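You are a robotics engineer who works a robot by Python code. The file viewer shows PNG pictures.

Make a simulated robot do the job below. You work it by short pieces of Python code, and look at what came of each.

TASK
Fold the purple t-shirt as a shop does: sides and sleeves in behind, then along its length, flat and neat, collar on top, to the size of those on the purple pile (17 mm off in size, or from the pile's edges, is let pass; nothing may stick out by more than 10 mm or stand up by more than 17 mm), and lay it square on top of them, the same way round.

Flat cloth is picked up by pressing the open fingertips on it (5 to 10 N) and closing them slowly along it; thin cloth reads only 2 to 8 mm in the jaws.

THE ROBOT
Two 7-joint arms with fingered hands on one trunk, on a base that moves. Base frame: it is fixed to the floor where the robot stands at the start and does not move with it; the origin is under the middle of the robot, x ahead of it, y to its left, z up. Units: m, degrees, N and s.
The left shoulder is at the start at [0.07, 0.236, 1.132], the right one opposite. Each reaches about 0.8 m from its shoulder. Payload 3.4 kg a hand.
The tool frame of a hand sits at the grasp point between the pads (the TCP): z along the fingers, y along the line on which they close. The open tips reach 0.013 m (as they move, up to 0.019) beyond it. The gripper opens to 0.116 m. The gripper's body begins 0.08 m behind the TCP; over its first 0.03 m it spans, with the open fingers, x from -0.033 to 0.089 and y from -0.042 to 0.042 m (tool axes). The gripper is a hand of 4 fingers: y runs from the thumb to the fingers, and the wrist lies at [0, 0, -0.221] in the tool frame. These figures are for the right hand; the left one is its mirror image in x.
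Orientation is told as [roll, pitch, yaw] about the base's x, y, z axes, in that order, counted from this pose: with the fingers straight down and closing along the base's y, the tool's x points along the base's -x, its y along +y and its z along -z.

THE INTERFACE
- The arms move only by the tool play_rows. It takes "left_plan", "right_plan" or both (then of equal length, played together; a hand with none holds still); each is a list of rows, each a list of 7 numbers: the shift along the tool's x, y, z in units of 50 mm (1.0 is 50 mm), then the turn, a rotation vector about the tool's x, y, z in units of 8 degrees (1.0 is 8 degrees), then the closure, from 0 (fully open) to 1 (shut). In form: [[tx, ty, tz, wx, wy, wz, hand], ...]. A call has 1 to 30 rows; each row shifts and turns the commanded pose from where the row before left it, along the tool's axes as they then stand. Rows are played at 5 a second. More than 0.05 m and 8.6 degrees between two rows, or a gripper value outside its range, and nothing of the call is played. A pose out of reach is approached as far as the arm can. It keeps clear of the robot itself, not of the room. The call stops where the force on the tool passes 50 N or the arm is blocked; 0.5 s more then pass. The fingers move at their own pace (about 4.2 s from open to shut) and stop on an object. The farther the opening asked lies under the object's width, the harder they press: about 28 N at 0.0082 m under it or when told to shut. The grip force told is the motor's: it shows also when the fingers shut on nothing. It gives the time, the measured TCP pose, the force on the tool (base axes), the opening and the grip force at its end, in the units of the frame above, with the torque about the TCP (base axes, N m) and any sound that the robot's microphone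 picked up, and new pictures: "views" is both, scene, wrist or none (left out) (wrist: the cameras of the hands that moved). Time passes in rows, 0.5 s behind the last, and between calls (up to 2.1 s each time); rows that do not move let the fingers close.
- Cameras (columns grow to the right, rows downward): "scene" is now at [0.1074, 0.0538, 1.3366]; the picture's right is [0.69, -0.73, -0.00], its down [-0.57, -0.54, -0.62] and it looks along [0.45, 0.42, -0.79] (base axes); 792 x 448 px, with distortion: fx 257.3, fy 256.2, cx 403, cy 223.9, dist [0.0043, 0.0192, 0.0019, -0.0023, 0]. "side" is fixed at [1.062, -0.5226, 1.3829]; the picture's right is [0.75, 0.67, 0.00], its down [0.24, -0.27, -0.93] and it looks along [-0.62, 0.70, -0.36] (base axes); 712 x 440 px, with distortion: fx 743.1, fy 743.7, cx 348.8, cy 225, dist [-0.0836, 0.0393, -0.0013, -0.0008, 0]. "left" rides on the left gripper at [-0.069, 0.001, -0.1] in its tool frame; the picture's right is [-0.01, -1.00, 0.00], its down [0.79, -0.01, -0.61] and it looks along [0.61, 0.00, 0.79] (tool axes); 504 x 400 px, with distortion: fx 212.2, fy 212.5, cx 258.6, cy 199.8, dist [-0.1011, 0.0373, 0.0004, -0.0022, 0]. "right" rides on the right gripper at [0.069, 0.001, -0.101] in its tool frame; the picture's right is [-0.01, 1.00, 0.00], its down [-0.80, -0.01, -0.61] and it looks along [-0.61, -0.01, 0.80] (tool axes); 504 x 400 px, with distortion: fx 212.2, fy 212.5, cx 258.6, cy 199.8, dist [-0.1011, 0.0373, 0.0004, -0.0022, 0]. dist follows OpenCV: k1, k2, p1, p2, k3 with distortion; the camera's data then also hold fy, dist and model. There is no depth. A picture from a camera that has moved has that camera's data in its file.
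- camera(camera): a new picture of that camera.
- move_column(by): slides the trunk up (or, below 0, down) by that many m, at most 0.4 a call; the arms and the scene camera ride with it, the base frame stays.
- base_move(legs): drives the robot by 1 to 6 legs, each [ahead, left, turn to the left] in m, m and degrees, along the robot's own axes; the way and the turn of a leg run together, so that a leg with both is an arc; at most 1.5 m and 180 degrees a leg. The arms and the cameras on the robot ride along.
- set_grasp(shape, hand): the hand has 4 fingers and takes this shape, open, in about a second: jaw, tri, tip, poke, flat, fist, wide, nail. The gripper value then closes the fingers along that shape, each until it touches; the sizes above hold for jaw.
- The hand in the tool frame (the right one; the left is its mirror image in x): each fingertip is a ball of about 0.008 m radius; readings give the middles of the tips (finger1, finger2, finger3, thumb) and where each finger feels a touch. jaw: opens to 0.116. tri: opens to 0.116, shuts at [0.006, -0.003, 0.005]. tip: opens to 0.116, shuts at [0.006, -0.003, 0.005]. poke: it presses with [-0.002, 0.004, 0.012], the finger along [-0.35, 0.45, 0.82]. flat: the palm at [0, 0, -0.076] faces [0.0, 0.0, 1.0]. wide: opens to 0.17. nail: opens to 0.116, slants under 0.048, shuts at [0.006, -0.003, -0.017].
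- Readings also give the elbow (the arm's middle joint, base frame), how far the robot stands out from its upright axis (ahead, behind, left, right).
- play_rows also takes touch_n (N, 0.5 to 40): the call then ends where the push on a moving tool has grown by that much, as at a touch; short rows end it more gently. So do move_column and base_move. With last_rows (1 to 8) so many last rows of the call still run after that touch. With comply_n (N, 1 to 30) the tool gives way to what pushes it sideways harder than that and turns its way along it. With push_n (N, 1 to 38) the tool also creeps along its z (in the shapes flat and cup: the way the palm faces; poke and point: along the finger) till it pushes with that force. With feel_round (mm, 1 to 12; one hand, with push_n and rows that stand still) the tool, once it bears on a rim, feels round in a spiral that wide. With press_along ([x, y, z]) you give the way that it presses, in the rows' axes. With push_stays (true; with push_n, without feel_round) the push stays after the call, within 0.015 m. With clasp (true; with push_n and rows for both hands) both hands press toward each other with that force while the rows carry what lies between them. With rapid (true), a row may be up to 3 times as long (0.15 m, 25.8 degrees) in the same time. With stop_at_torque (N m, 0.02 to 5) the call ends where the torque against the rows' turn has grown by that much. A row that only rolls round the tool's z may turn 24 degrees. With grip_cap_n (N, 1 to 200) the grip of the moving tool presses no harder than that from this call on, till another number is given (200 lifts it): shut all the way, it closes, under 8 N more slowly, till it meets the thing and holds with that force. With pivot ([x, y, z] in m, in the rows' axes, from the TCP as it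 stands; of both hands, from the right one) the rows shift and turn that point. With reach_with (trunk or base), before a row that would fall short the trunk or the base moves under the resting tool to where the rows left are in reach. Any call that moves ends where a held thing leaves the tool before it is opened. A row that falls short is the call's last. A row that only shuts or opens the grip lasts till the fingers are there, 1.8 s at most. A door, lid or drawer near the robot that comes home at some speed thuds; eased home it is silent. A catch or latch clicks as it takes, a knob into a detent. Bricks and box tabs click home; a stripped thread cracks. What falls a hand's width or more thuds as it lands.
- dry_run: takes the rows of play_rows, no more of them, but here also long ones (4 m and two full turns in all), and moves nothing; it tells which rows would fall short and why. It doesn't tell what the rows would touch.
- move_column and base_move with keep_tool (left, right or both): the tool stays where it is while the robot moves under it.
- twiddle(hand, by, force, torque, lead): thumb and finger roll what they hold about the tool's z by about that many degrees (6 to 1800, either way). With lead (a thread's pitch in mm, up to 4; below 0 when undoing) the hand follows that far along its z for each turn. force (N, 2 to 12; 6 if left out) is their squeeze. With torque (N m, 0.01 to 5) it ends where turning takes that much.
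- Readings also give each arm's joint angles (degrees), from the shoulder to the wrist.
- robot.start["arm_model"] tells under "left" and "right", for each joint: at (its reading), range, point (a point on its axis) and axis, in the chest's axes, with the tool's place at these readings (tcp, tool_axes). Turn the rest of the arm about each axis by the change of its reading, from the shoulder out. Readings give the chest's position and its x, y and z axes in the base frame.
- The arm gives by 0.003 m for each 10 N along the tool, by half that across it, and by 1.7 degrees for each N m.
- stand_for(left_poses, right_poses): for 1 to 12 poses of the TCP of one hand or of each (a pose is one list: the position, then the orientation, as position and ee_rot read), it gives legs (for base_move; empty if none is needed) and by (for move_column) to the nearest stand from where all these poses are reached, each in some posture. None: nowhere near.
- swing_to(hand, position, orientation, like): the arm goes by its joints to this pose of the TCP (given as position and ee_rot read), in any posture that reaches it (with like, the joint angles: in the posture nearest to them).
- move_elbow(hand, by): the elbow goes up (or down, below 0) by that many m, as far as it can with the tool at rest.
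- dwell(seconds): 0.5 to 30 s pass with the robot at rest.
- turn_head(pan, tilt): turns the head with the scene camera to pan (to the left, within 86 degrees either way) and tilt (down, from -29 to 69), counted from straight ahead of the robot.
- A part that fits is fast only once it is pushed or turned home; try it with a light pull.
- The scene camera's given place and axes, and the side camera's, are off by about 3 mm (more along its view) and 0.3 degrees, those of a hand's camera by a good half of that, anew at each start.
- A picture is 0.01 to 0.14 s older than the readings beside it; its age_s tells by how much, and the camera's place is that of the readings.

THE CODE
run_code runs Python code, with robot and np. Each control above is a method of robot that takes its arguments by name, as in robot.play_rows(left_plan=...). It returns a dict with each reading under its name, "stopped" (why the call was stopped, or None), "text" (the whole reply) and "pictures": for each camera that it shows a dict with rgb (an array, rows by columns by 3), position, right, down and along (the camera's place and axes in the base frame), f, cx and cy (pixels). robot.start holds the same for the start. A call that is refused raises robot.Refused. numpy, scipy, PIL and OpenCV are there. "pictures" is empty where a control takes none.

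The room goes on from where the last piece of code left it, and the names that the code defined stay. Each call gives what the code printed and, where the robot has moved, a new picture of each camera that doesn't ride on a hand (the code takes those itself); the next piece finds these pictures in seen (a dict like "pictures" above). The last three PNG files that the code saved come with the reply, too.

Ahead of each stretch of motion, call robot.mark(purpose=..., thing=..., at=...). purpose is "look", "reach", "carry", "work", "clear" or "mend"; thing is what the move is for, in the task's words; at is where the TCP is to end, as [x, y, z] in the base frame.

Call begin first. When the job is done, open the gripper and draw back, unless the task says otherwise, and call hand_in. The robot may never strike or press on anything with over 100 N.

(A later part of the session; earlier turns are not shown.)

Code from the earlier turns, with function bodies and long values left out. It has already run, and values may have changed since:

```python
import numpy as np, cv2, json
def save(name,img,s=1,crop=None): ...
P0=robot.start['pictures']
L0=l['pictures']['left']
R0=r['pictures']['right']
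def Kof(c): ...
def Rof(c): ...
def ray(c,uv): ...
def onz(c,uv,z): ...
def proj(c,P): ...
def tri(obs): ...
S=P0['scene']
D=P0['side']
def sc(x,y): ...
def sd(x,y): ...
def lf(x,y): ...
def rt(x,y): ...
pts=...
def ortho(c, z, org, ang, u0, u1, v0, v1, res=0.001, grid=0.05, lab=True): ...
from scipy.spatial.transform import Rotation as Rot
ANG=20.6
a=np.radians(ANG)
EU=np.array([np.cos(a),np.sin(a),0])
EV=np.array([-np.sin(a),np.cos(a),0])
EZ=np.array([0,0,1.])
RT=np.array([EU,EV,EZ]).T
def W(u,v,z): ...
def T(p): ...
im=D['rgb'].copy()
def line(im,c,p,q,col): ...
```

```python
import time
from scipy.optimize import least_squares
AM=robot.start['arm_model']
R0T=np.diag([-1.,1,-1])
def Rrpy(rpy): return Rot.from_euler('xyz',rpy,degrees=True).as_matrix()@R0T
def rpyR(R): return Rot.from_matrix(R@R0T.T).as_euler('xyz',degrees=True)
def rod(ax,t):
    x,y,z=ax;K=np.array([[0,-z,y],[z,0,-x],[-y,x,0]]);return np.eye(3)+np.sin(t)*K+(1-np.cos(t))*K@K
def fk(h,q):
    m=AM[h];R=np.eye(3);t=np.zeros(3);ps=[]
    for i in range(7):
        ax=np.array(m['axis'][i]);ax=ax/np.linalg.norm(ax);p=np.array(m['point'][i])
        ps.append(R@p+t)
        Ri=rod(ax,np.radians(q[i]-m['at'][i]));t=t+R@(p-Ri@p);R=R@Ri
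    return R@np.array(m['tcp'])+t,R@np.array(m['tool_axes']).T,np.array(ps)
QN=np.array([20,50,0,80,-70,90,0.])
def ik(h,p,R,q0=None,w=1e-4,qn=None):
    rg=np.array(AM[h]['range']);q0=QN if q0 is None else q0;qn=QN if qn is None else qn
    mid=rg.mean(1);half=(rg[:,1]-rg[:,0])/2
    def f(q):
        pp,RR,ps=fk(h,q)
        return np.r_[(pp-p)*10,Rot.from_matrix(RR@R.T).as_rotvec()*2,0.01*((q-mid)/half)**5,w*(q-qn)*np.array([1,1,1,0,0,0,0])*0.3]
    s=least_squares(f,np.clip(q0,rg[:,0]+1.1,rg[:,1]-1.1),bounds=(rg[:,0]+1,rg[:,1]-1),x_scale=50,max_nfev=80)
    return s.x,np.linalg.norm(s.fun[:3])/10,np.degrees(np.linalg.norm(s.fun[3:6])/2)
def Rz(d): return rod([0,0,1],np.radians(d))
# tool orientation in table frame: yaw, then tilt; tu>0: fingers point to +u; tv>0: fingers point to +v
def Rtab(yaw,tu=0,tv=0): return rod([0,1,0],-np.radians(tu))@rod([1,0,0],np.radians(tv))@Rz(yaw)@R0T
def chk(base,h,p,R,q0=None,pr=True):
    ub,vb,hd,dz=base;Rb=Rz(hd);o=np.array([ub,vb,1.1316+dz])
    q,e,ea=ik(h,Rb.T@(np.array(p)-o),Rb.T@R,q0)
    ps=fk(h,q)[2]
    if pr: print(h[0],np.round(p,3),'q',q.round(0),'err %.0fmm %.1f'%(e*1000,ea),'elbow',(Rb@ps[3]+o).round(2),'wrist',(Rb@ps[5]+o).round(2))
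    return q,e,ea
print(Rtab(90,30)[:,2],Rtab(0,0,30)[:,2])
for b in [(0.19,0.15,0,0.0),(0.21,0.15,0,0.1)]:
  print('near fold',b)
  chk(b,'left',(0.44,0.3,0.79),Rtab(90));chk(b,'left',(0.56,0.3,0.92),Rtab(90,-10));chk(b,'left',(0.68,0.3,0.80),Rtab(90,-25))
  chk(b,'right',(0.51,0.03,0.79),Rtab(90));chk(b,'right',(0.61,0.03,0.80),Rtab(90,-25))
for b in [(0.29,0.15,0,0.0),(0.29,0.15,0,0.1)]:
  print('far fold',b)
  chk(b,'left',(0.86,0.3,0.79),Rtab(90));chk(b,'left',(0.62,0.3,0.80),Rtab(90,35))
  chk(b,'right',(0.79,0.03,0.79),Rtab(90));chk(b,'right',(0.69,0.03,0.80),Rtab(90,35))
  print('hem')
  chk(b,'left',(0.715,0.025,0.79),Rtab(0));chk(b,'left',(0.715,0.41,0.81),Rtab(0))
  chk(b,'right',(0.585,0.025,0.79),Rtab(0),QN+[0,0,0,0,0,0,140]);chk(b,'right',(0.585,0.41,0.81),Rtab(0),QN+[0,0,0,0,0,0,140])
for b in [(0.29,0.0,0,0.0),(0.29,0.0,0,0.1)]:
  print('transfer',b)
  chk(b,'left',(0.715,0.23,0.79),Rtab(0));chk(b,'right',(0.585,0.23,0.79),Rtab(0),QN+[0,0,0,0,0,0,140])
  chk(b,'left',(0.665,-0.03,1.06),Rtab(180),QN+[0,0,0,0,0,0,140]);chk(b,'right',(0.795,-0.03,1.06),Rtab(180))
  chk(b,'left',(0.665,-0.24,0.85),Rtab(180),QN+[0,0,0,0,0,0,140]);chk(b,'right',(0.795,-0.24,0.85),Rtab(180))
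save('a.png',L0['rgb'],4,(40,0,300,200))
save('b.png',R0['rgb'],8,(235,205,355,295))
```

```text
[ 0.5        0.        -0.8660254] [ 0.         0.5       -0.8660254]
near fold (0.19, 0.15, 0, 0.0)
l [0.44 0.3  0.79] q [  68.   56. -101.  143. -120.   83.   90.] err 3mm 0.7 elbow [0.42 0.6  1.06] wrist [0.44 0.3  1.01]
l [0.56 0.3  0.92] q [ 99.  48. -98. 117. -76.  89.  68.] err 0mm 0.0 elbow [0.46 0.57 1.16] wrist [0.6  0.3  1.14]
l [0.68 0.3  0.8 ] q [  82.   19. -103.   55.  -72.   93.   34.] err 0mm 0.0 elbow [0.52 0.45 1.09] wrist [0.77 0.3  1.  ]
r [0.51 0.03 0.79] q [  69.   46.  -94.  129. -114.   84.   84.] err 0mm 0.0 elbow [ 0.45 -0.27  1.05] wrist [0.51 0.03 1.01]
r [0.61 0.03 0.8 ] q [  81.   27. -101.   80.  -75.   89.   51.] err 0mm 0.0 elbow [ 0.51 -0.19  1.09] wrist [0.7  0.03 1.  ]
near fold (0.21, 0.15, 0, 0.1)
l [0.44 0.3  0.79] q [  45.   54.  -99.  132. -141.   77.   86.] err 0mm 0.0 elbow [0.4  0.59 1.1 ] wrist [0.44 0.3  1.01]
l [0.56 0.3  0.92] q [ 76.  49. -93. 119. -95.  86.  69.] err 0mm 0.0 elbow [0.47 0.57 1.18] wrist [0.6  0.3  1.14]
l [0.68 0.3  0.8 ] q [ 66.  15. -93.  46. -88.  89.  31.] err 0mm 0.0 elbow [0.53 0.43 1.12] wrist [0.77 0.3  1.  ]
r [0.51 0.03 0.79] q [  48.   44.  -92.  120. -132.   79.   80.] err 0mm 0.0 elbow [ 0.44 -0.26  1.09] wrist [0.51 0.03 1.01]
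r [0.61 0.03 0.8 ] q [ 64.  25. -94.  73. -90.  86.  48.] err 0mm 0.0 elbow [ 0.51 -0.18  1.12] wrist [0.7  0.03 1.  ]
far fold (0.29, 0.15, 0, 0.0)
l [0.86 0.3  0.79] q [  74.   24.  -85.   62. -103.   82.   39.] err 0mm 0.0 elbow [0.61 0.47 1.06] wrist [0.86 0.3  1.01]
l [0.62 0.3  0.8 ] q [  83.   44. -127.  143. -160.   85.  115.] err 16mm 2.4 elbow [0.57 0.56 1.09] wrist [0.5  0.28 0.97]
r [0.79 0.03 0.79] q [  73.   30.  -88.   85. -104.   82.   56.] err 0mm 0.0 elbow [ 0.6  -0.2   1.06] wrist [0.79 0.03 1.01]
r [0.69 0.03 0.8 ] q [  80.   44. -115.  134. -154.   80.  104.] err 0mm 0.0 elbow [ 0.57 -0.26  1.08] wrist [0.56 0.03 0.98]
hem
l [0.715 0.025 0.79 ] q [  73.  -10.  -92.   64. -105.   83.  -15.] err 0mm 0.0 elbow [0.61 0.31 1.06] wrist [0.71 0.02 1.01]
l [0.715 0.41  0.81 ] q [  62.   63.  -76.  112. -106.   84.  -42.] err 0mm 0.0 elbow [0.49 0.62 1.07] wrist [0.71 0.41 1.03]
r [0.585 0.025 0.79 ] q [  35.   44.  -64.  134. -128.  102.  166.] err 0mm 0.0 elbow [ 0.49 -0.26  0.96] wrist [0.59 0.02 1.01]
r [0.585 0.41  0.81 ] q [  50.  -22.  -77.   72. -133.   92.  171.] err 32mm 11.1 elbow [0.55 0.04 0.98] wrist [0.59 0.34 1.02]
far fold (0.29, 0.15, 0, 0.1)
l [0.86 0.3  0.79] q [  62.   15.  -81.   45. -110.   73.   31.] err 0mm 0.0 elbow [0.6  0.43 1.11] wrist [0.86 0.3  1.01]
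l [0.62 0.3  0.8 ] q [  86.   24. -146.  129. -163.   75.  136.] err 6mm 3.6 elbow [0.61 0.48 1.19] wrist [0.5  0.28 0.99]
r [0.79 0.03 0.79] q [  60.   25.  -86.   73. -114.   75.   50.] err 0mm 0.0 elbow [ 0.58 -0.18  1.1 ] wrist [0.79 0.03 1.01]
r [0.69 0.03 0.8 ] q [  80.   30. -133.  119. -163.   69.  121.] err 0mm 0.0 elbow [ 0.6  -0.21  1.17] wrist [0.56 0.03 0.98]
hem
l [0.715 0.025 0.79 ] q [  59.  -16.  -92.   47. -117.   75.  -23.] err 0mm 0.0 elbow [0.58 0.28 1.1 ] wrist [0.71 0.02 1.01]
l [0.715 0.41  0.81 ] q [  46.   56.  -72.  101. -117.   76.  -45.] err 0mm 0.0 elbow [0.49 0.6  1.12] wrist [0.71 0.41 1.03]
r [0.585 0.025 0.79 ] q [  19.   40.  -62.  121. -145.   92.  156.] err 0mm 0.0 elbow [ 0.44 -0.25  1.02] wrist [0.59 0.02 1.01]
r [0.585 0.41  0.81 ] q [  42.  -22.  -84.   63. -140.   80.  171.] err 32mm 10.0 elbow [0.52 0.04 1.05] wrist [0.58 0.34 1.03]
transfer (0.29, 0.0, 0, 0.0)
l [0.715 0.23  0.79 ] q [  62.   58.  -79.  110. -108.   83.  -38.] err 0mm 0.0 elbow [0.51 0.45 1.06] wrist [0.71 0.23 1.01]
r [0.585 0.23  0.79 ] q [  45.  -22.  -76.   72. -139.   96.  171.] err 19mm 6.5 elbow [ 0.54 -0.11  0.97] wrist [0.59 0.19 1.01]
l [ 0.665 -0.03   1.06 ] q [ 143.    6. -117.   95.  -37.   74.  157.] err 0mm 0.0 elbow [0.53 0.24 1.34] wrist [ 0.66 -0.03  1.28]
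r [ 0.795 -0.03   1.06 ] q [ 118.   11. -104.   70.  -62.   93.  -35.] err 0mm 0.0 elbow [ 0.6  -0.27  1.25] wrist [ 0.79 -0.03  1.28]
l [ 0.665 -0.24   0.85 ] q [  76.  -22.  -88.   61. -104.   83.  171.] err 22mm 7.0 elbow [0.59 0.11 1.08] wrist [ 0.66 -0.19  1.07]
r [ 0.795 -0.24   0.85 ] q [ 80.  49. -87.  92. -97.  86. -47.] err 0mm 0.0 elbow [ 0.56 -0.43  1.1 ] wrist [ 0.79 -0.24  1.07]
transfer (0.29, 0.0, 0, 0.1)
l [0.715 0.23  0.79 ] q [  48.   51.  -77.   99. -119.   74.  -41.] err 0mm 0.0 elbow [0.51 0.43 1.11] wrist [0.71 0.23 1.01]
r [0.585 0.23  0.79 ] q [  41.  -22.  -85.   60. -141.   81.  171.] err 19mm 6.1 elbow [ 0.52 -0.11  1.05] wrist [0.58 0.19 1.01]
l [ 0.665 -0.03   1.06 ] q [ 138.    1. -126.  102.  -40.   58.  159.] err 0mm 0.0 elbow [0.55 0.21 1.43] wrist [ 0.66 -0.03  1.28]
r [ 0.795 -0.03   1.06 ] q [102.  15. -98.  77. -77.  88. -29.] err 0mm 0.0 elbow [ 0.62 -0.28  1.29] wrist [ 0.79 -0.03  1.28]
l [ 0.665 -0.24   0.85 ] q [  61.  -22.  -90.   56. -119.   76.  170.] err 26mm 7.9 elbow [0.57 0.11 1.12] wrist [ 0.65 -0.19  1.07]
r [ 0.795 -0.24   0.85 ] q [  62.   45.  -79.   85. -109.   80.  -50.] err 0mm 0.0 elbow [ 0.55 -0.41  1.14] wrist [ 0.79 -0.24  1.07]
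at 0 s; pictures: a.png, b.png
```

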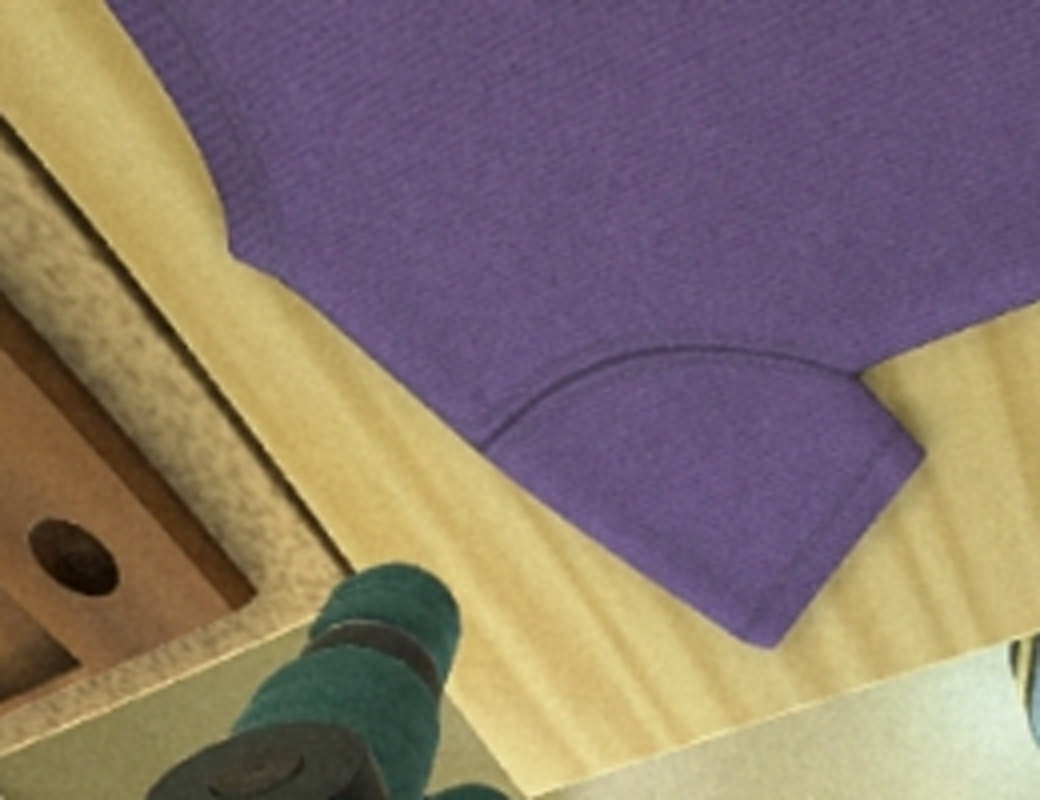

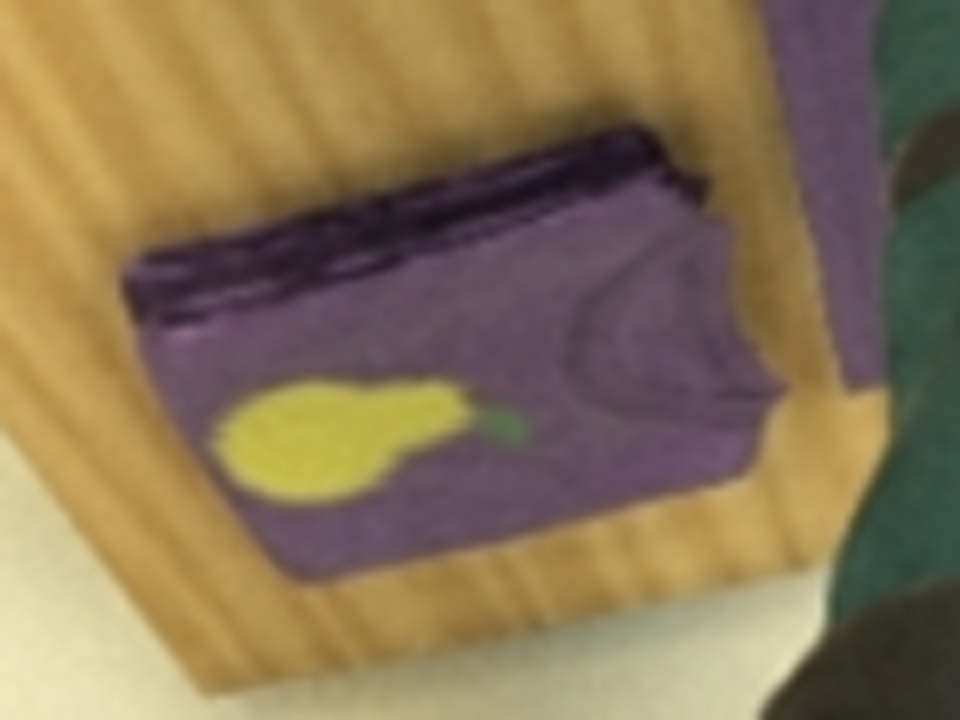

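```python
def leg_to(cur,ub,vb,hd):
    x,y,h=cur;d=W(ub,vb,0)[:2]-np.array([x,y]);th=np.radians(ANG+hd-h)
    d=Rz(-h)[:2,:2]@d
    M=np.eye(2) if abs(th)<1e-4 else np.array([[np.sin(th),-(1-np.cos(th))],[1-np.cos(th),np.sin(th)]])/th
    a=np.linalg.solve(M,d);return [float(a[0]),float(a[1]),float(np.degrees(th))]
ST=dict(robot.start)
def upd(r):
    for k,v in r.items():
        if k not in('pictures','text'): ST[k]=v
    return r
def show(r=None):
    if r is not None: upd(r);print('stopped',r['stopped'])
    for h in('left','right'):
        R=RT.T@Rrpy(ST[h+'_ee_rot'])
        print(h[0],T(ST[h+'_position']).round(4),'rpy',rpyR(R).round(1),'F',T(ST[h+'_contact_force']).round(1),'open',ST[h+'_opening'],'grip',ST[h+'_gripper_force'],'q',ST[h+'_joint angles'])
    b=ST['robot x, y, heading'];print('base',T([b[0],b[1],0])[:2].round(3),round(b[2]-ANG,1),'chest z',ST['chest position'][2],'t',ST['time_s'])
lg=leg_to(ST['robot x, y, heading'],0.18,0.15,0);print(lg)
robot.mark(purpose='reach',thing='near sleeve and side of the purple t-shirt',at=[float(x) for x in W(0.44,0.30,0.79)])
upd(robot.move_column(by=0.08))
r=robot.base_move(legs=[lg]);print(r['text']);upd(r)
r=robot.turn_head(pan=0,tilt=55);show(r)
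```

```text
[0.15378861636083652, 0.18391380694535908, 20.5]
time_s: 4.2
left_position: [0.315, 0.7117, 1.0969]
left_ee_rot: [-0.1, 0.1, 20.3]
left_contact_force: [-0.4, -0.6, 0.1]
left_ft_torque: [0.09, -0.06, 0.01]
left_opening: 0.116
left_gripper_force: 0.1
left_shape: jaw
left_fingertips: [[-0.0185, 0.0671, 0.0057], [0.0195, 0.0668, 0.0047], [0.0188, -0.066, 0.0044], [-0.019, -0.0662, 0.0047]]
left_joint angles: [-47.5, 86.9, 69.2, 118.5, -81.2, 109.9, -62.7]
left_elbow: [0.028, 0.716, 1.212]
right_position: [0.3826, 0.3306, 1.1905]
right_ee_rot: [0.0, 0.0, 20.3]
right_contact_force: [-0.4, -0.3, 0.3]
right_ft_torque: [0.04, -0.06, 0.0]
right_opening: 0.116
right_gripper_force: 0.1
right_shape: jaw
right_fingertips: [[0.02, 0.0658, 0.0049], [-0.019, 0.0666, 0.0046], [-0.0184, -0.0659, 0.0055], [0.0195, -0.0655, 0.0048]]
right_joint angles: [120.3, 13.8, -78.2, 106.8, 123.9, -98.0, 8.6]
right_elbow: [0.504, 0.0551, 1.354]
trunk travel left (down, up): [-0.718, 0.222]
robot x, y, heading: [0.1243, 0.2108, 20.1]
stands out: [0.45, 0.26, 0.58, 0.33]
chest position: [0.1272, 0.2098, 1.2116]
chest axes: [[0.9377, 0.3474, -0.0021], [-0.3474, 0.9377, -0.0018], [0.0014, 0.0024, 1.0]]
head pan, tilt: [43.4, 51.8]
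stopped None
l [0.5449 0.5551 1.0972] rpy [-0.1  0.1 -0.3] F [-0.8 -0.   0.3] open 0.116 grip 0.1 q [-47.5, 86.8, 69.2, 118.5, -81.2, 110.0, -62.7]
r [0.4741 0.1745 1.1907] rpy [ 0.   0.  -0.3] F [-0.2  0.1 -0.1] open 0.116 grip 0.2 q [120.3, 13.9, -78.2, 106.8, 123.9, -98.0, 8.6]
base [0.191 0.154] -0.5 chest z 1.2116 t 5.7
at 6 s; pictures: scene, side
```

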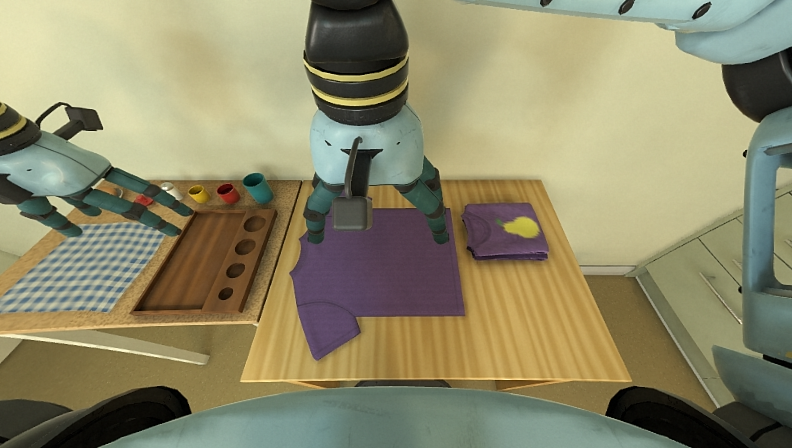

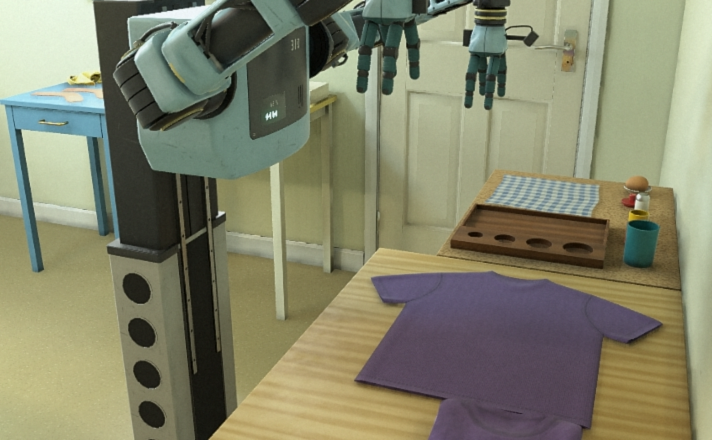

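```python
def cam(name,n=1):
    cs=[robot.camera(camera=name)['pictures'][name] for i in range(n)]
    c=dict(cs[-1]);c['rgb']=np.mean([x['rgb'] for x in cs],0).round().astype(np.uint8);return c
S1=cam('scene',4);R1=cam('right',4);D1=cam('side',3)
print({a:b for a,b in S1.items() if a!='rgb'})
def gam(im,g=0.7): return (255*(im/255.)**g).astype(np.uint8)
save('a.png',gam(S1['rgb']),10,(450,190,570,280))
save('b.png',R1['rgb'],2)
```

```text
{'position': array([0.242 , 0.2523, 1.4126]), 'right': array([ 0.3464, -0.9381,  0.0015]), 'down': array([-0.7685, -0.2848, -0.5729]), 'along': array([ 0.5379,  0.1973, -0.8196]), 'f': 257.3, 'cx': 403.0, 'cy': 223.9, 'fy': 256.2, 'dist': array([ 0.0043,  0.0192,  0.0019, -0.0023,  0.    ]), 'model': 'radial', 'age_s': 0.033}
at 6 s; pictures: a.png, b.png
```

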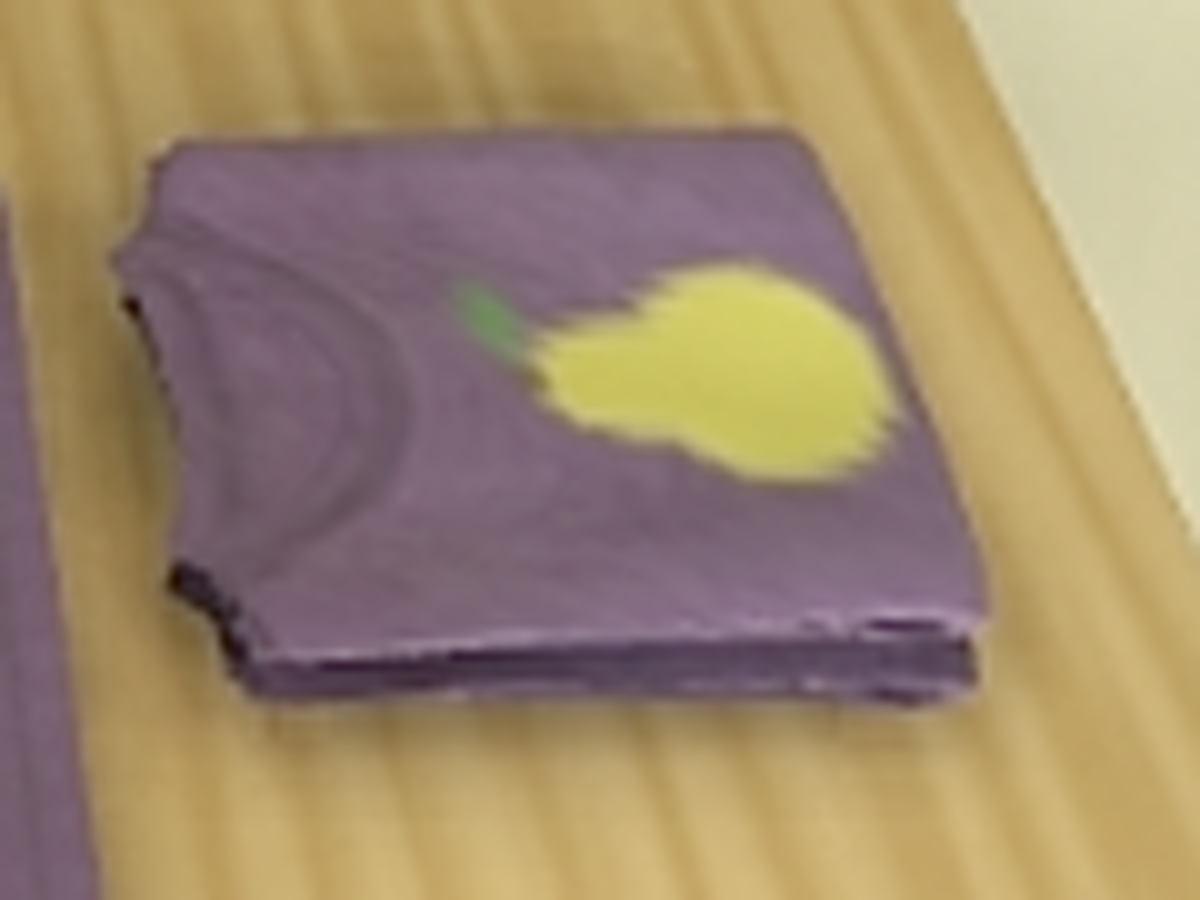

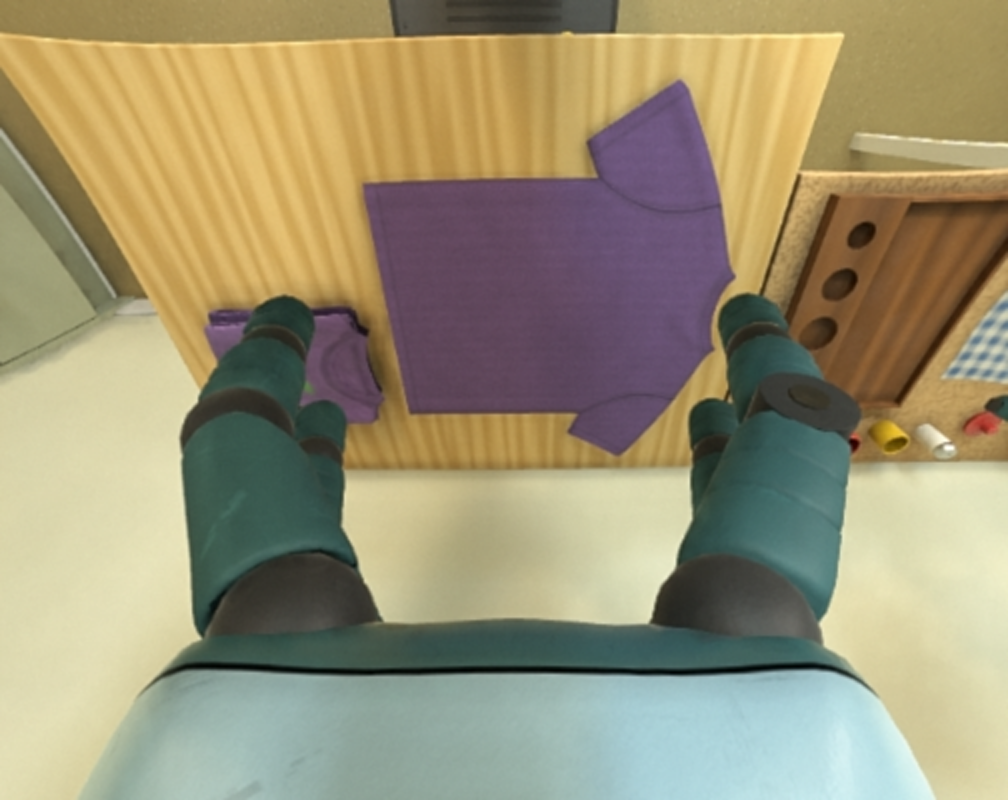

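```python
def px(x0,y0,s): return lambda x,y:(x0+(x+.5)/s-.5,y0+(y+.5)/s-.5)
s1=px(450,190,10);r0=px(235,205,8)
for k,v in {'leaf':[(S1,s1(490,318)),(R0,r0(503,424)),(S,sc(1048,373))],
 'collar_bot':[(S1,s1(412,410)),(R0,r0(566,360)),(D,sd(640,648))],
 'neckfar':[(S1,s1(108,262)),(R0,r0(788,388)),(S,sc(905,323))],
 'far_left':[(S1,s1(178,142)),(R0,r0(752,476)),(S,sc(945,294)),(D,sd(848,616))],
 'far_right':[(S1,s1(805,132)),(R0,r0(298,582))],
 'near_left':[(S1,s1(255,660)),(D,sd(430,540))],
 }.items():
    p,e=tri(v);print(k,T(p).round(4),e)
def ot(c,z,u0,u1,v0,v1,res=0.001,grid=0.05): return ortho(c,z,(0,0),ANG,u0,u1,v0,v1,res,grid)
ims=[gam(ot(c,0.818,0.58,0.86,-0.30,0.02,0.0005,0.02)) for c in (S1,R0,D1,R1)]
save('a.png',np.vstack([np.hstack(ims[:2]),np.hstack(ims[2:])]))
save('b.png',ot(R1,0.782,0.34,0.96,-0.32,0.5,0.0007))
save('c.png',ot(S1,0.782,0.34,0.96,-0.32,0.5,0.0007))
```

```text
leaf [ 0.7416 -0.1257  0.8147] [0.5, 2.3, 2.7]
collar_bot [ 0.7209 -0.097   0.8105] [7.9, 1.9, 9.6]
neckfar [ 0.7665 -0.0213  0.8085] [0.5, 2.2, 1.7]
far_left [ 0.806  -0.044   0.8155] [1.9, 2.0, 3.8, 1.5]
far_right [ 0.8053 -0.232   0.8198] [0.7, 0.7]
near_left [ 0.6296 -0.0419  0.812 ] [2.9, 2.9]
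at 6 s; pictures: a.png, b.png, c.png
```

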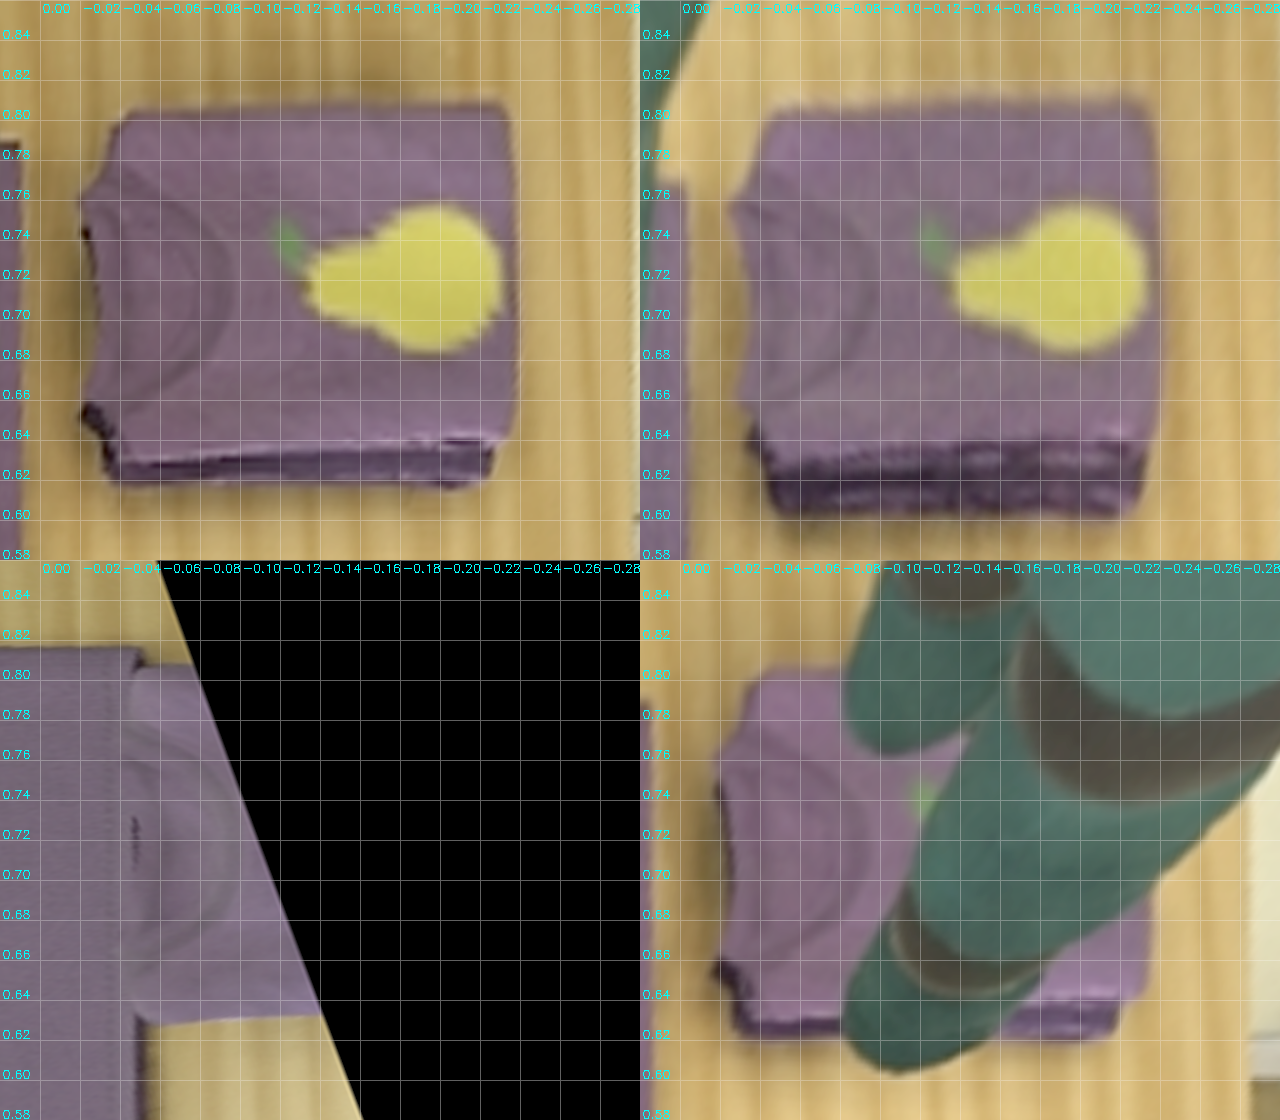

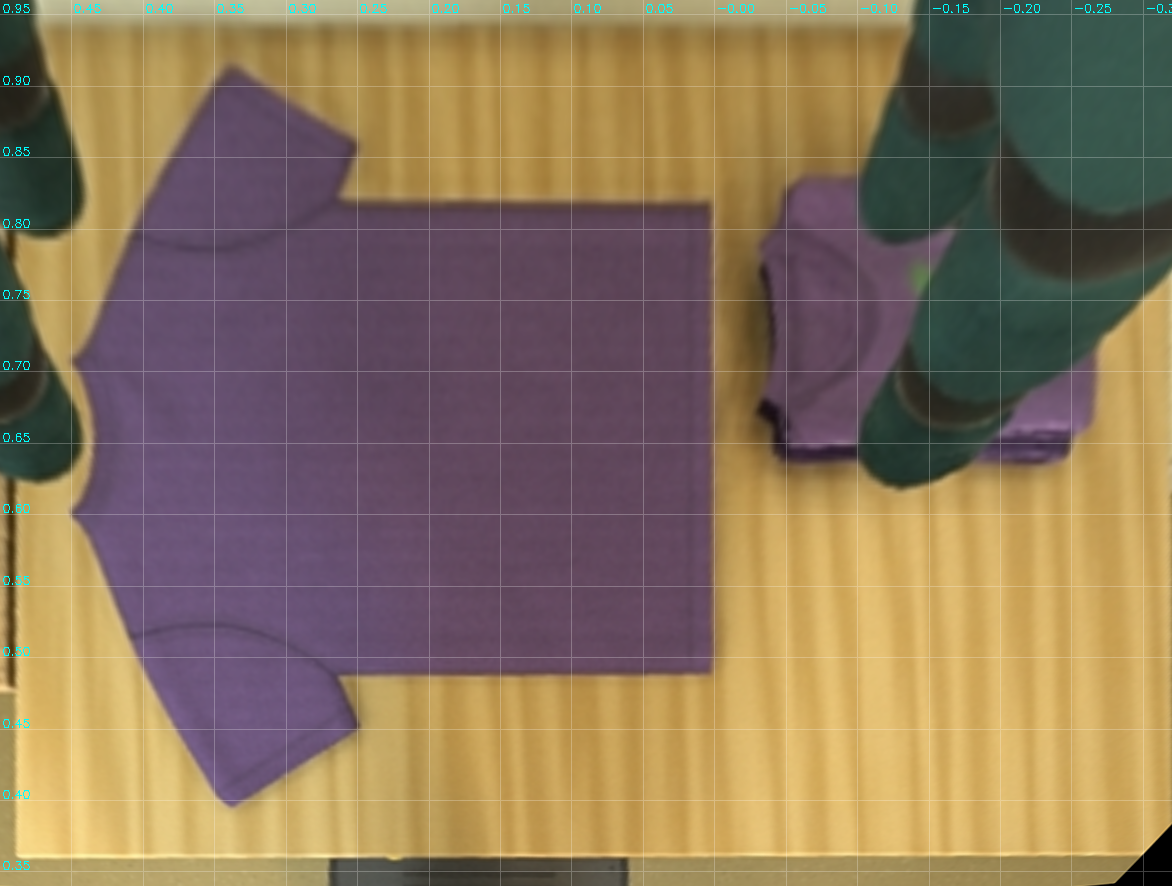

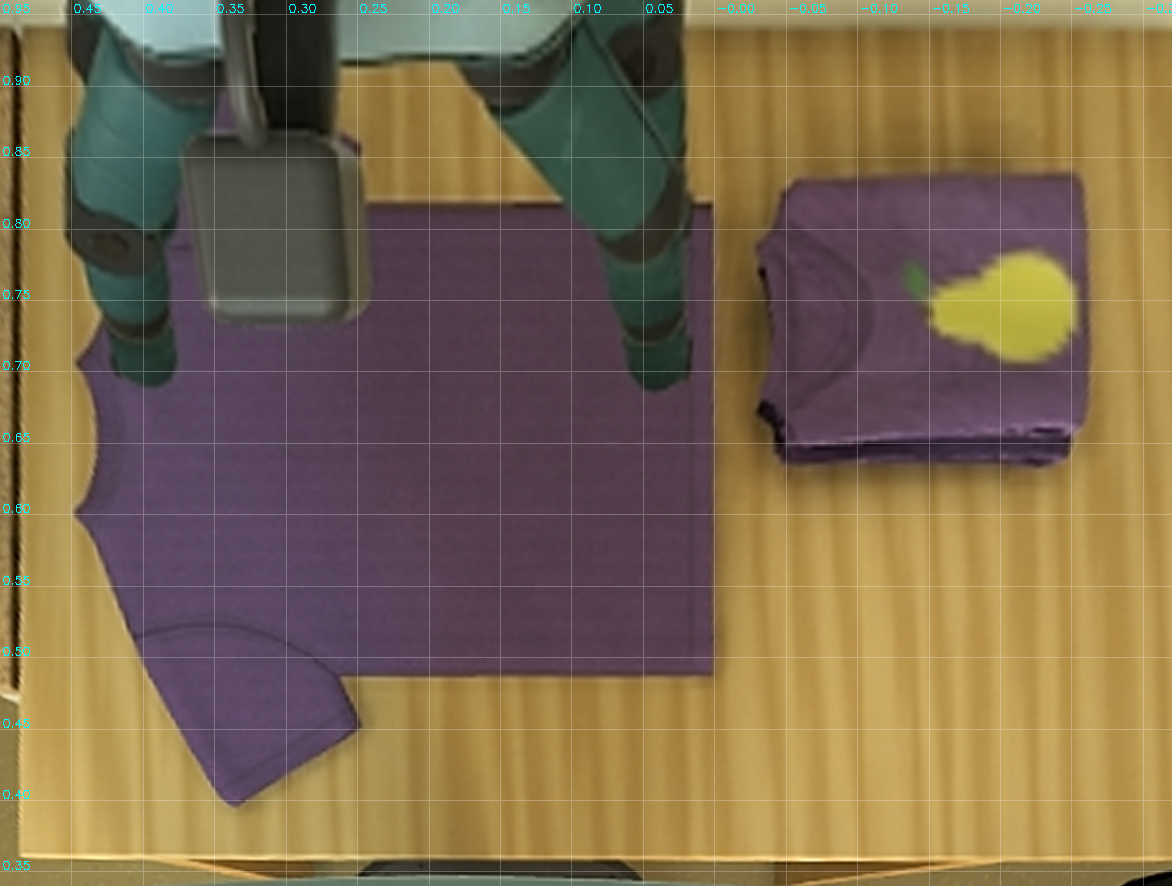

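```python
from scipy.spatial.transform import Slerp
from scipy.interpolate import PchipInterpolator
def pose(h): return T(ST[h+'_position']),RT.T@Rrpy(ST[h+'_ee_rot'])
def wpose(p,R): return [float(x) for x in RT@np.array(p)],[float(x) for x in rpyR(RT@R)]
def rows_from(p0,R0,seq):
    rows=[];p=np.array(p0,float);R=R0
    for pn,Rn,c in seq:
        d=R.T@(np.array(pn)-p)/0.05;w=np.degrees(Rot.from_matrix(R.T@Rn).as_rotvec())/8
        rows.append([float(x) for x in d]+[float(x) for x in w]+[float(np.clip(c,0,1))]);p=np.array(pn,float);R=Rn
    return rows
def ease(n): t=np.arange(1,n+1)/n;return 0.5*t+0.5*(t*t*(3-2*t))
def path(keys,n,ts=None,e=True):
    # keys: rows of (u,v,z,yaw,tu,tv,closure)
    K=np.array(keys,float);ts=np.linspace(0,1,len(K)) if ts is None else np.array(ts,float)
    X=PchipInterpolator(ts,K)(ease(n) if e else np.arange(1,n+1)/n)
    return [(x[:3],Rtab(*x[3:6]),x[6]) for x in X]
def lim(rows):
    r=np.array(rows);return round(np.linalg.norm(r[:,:3],axis=1).max(),2),round(np.linalg.norm(r[:,3:6],axis=1).max(),2)
def basenow():
    c=T(ST['chest position']);ax=np.array(ST['chest axes'])[0]
    return (c[0],c[1],np.degrees(np.arctan2(ax[1],ax[0]))-ANG,c[2]-1.1316)
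B=basenow();print(B)
qR,_,_=chk(B,'right',(0.507,0.045,0.90),Rtab(90))
qL,_,_=chk(B,'left',(0.44,0.304,0.86),Rtab(122))
q0=np.array(ST['right_joint angles'])
for t in np.linspace(0,1,9):
    p,R,ps=fk('right',q0+(qR-q0)*t);print((p+[B[0],B[1],1.1316+B[3]]).round(2),R[:,2].round(2))
pL,RL=pose('left')
seq=path([(*pL,0,0,0,0),(0.47,0.36,0.95,85,0,0,0.5),(0.44,0.304,0.83,122,0,0,0.69)],20,[0,0.6,1])
rw=rows_from(pL,RL,seq);print(lim(rw));print(robot.dry_run(left_plan=rw)['text'])
```

```text
(np.float64(0.19268399233320851), np.float64(0.1513853992250773), np.float64(-0.26591856998457075), np.float64(0.08000000000000007))
r [0.507 0.045 0.9  ] q [  76.   44.  -96.  131. -108.   85.   88.] err 0mm 0.0 elbow [ 0.47 -0.26  1.16] wrist [0.51 0.04 1.12]
l [0.44  0.304 0.86 ] q [  62.   58.  -98.  143. -124.   84.  120.] err 2mm 0.5 elbow [0.41 0.6  1.13] wrist [0.44 0.3  1.08]
[0.47 0.17 1.19] [ 0.  0. -1.]
[0.57 0.25 1.19] [ 0.34  0.4  -0.85]
[0.63 0.3  1.24] [ 0.53  0.7  -0.48]
[0.63 0.32 1.28] [ 0.43  0.9  -0.11]
[0.56 0.33 1.28] [0.11 0.99 0.05]
[0.49 0.31 1.21] [-0.24  0.96 -0.1 ]
[0.44 0.25 1.09] [-0.42  0.78 -0.47]
[0.45 0.16 0.97] [-0.31  0.43 -0.85]
[0.51 0.05 0.9 ] [-0. -0. -1.]
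(np.float64(0.5), np.float64(1.04))
left hand would fall short: row 9, 10, 11, 12, 13, 14, 15, 16, 17, 18, 20 (row 9: joint 4 at its end (1 is at the shoulder); short by 0.025 m and 8.0 degrees; another posture of the arm reaches the last pose; with reach_with the robot looks for a place from which the rows are in reach)
left fingertips at the last pose, as now bent (base frame): [[0.249, 0.397, 0.826], [0.28, 0.374, 0.826], [0.36, 0.479, 0.826], [0.33, 0.502, 0.826]]
at 6 s; pictures: scene, side
```

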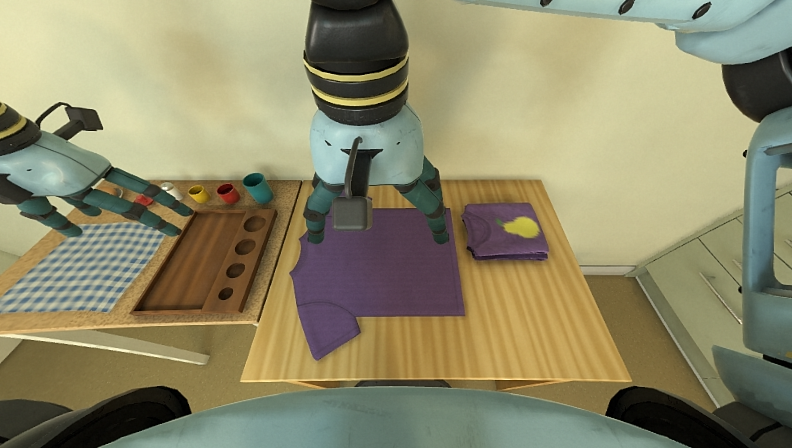

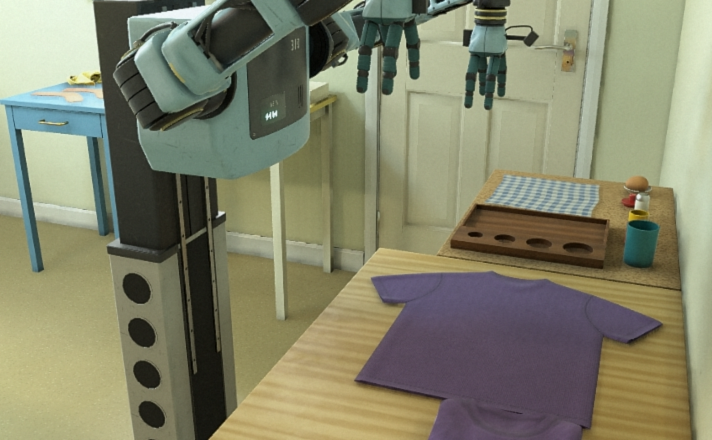

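```python
seq=path([(*pL,0,0,0,0),(0.52,0.37,0.89,80,0,0,0.5),(0.44,0.304,0.81,122,0,0,0.69)],20,[0,0.62,1])
rw=rows_from(pL,RL,seq);print(lim(rw));print(robot.dry_run(left_plan=rw)['text'])
seq2=seq+[(np.array(k[:3]),Rtab(*k[3:6]),k[6]) for k in [(0.44,0.304,0.787,122,0,0,.69),(0.452,0.31,0.787,122,0,0,1),(0.48,0.31,0.85,112,0,0,1),(0.565,0.31,0.89,90,-15,0,1),(0.64,0.31,0.85,70,-28,0,1),(0.668,0.31,0.805,60,-35,0,1),(0.70,0.31,0.83,60,-30,0,.7)]]
print(robot.dry_run(left_plan=rows_from(pL,RL,seq2))['text'])
chk(B,'left',(0.668,0.31,0.805),Rtab(60,-35));chk(B,'left',(0.70,0.31,0.83),Rtab(60,-30));chk(B,'right',(0.60,0.045,0.80),Rtab(90,-35));
```

```text
(np.float64(0.53), np.float64(0.97))
left hand would fall short: row 17, 18, 19, 20 (row 17: joint 1, 2 at its end (1 is at the shoulder); short by 0.006 m and 2.0 degrees; another posture of the arm reaches the last pose; with reach_with the robot looks for a place from which the rows are in reach)
left fingertips at the last pose, as now bent (base frame): [[0.249, 0.397, 0.806], [0.279, 0.374, 0.806], [0.36, 0.479, 0.806], [0.329, 0.502, 0.806]]
left hand would fall short: row 17, 18, 19, 20, 21, 22, 23, 25, 26, 27 (row 17: joint 1, 2 at its end (1 is at the shoulder); short by 0.006 m and 2.0 degrees; the last pose is in reach with the trunk moved by -0.05 m; with reach_with the robot looks for a place from which the rows are in reach)
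left fingertips at the last pose, as now bent (base frame): [[0.487, 0.566, 0.85], [0.483, 0.53, 0.86], [0.599, 0.503, 0.803], [0.603, 0.539, 0.793]]
l [0.668 0.31  0.805] q [ 67.  -1. -89.  12. -88. 101. -17.] err 2mm 0.6 elbow [0.51 0.35 1.11] wrist [0.79 0.31 0.99]
l [0.7  0.31 0.83] q [ 71.  -1. -88.  12. -89. 100. -17.] err 3mm 0.9 elbow [0.52 0.35 1.12] wrist [0.81 0.31 1.02]
r [0.6   0.045 0.8  ] q [  70.   14. -102.   56.  -74.   92.   40.] err 0mm 0.0 elbow [ 0.51 -0.13  1.11] wrist [0.73 0.04 0.98]
at 6 s; pictures: scene, side
```

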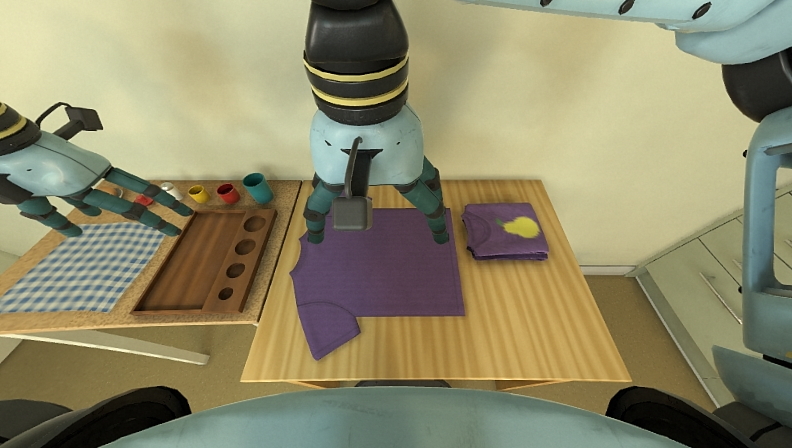

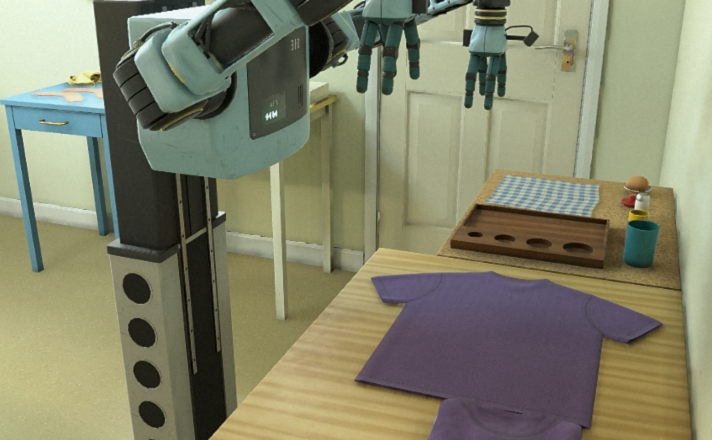

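```python
qL,_,_=chk(B,'left',(0.475,0.31,0.88),Rtab(112))
q0=np.array(ST['left_joint angles'])
for t in np.linspace(0,1,7):
    p,R,ps=fk('left',q0+(qL-q0)*t);print((p+[B[0],B[1],1.1316+B[3]]).round(2),R[:,2].round(2))
def mark(pu,th,p): robot.mark(purpose=pu,thing=th,at=[float(x) for x in W(*p)])
mark('reach','near side of the purple t-shirt, by the hem',(0.507,0.045,0.787))
p,o=wpose((0.515,0.045,0.89),Rtab(90))
r=robot.swing_to(hand='right',position=p,orientation=o,like=[float(x) for x in qR]);show(r)
mark('reach','near sleeve of the purple t-shirt',(0.44,0.304,0.787))
p,o=wpose((0.475,0.31,0.88),Rtab(112))
r=robot.swing_to(hand='left',position=p,orientation=o,like=[float(x) for x in qL]);show(r)
L2=cam('left',3);R2=cam('right',3)
save('a.png',np.hstack([L2['rgb'],R2['rgb']]),2)
```

```text
l [0.475 0.31  0.88 ] q [  62.   59.  -90.  140. -117.   86.  104.] err 0mm 0.0 elbow [0.41 0.61 1.14] wrist [0.48 0.31 1.1 ]
[0.54 0.56 1.1 ] [ 0.  0. -1.]
[0.54 0.55 1.04] [-0.03 -0.01 -1.  ]
[0.54 0.51 0.99] [-0.05 -0.05 -1.  ]
[0.53 0.45 0.95] [-0.05 -0.08 -1.  ]
[0.52 0.39 0.92] [-0.05 -0.09 -0.99]
[0.5  0.34 0.9 ] [-0.03 -0.07 -1.  ]
[0.47 0.31 0.88] [-0.  0. -1.]
stopped None
l [0.545  0.555  1.0972] rpy [-0.1  0.1 -0.3] F [-0.3 -0.3  0.3] open 0.116 grip 0.2 q [-48.6, 86.8, 70.3, 118.4, -81.2, 110.0, -62.8]
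r [0.5158 0.0458 0.8895] rpy [ 0.3  0.  90.1] F [-1.1  0.2  0.1] open 0.116 grip 0.1 q [74.0, 43.2, -95.2, 128.4, -109.1, 84.7, 86.2]
base [0.191 0.154] -0.5 chest z 1.2111 t 10.0
stopped None
l [0.4749 0.31   0.8802] rpy [3.00e-01 1.00e-01 1.12e+02] F [-0.4 -0.5  0.2] open 0.116 grip 0.1 q [60.4, 59.7, -87.5, 140.7, -117.1, 86.8, 103.7]
r [0.5155 0.0451 0.8894] rpy [ 0.1  0.  90.1] F [-0.2 -0.   0.5] open 0.116 grip 0.0 q [74.0, 43.3, -95.2, 128.6, -109.2, 84.9, 86.3]
base [0.191 0.154] -0.5 chest z 1.2107 t 14.3
at 14 s; pictures: scene, side
```

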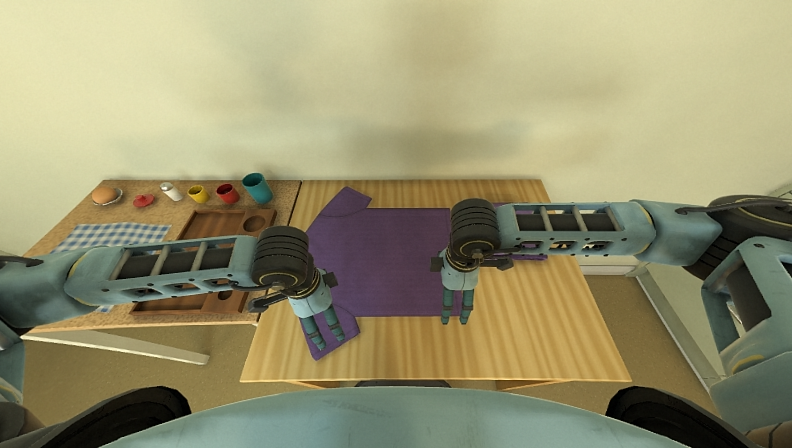

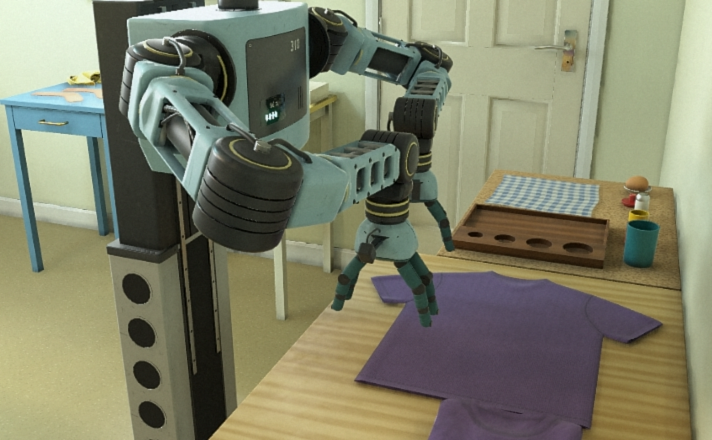

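```python
save('a.png',np.hstack([L2['rgb'],R2['rgb']]),2)
save('b.png',np.hstack([ot(L2,0.782,0.36,0.64,0.18,0.46,0.0004,0.02),ot(R2,0.782,0.42,0.70,-0.08,0.20,0.0004,0.02)]))
```

```text
at 14 s; pictures: b.png
```

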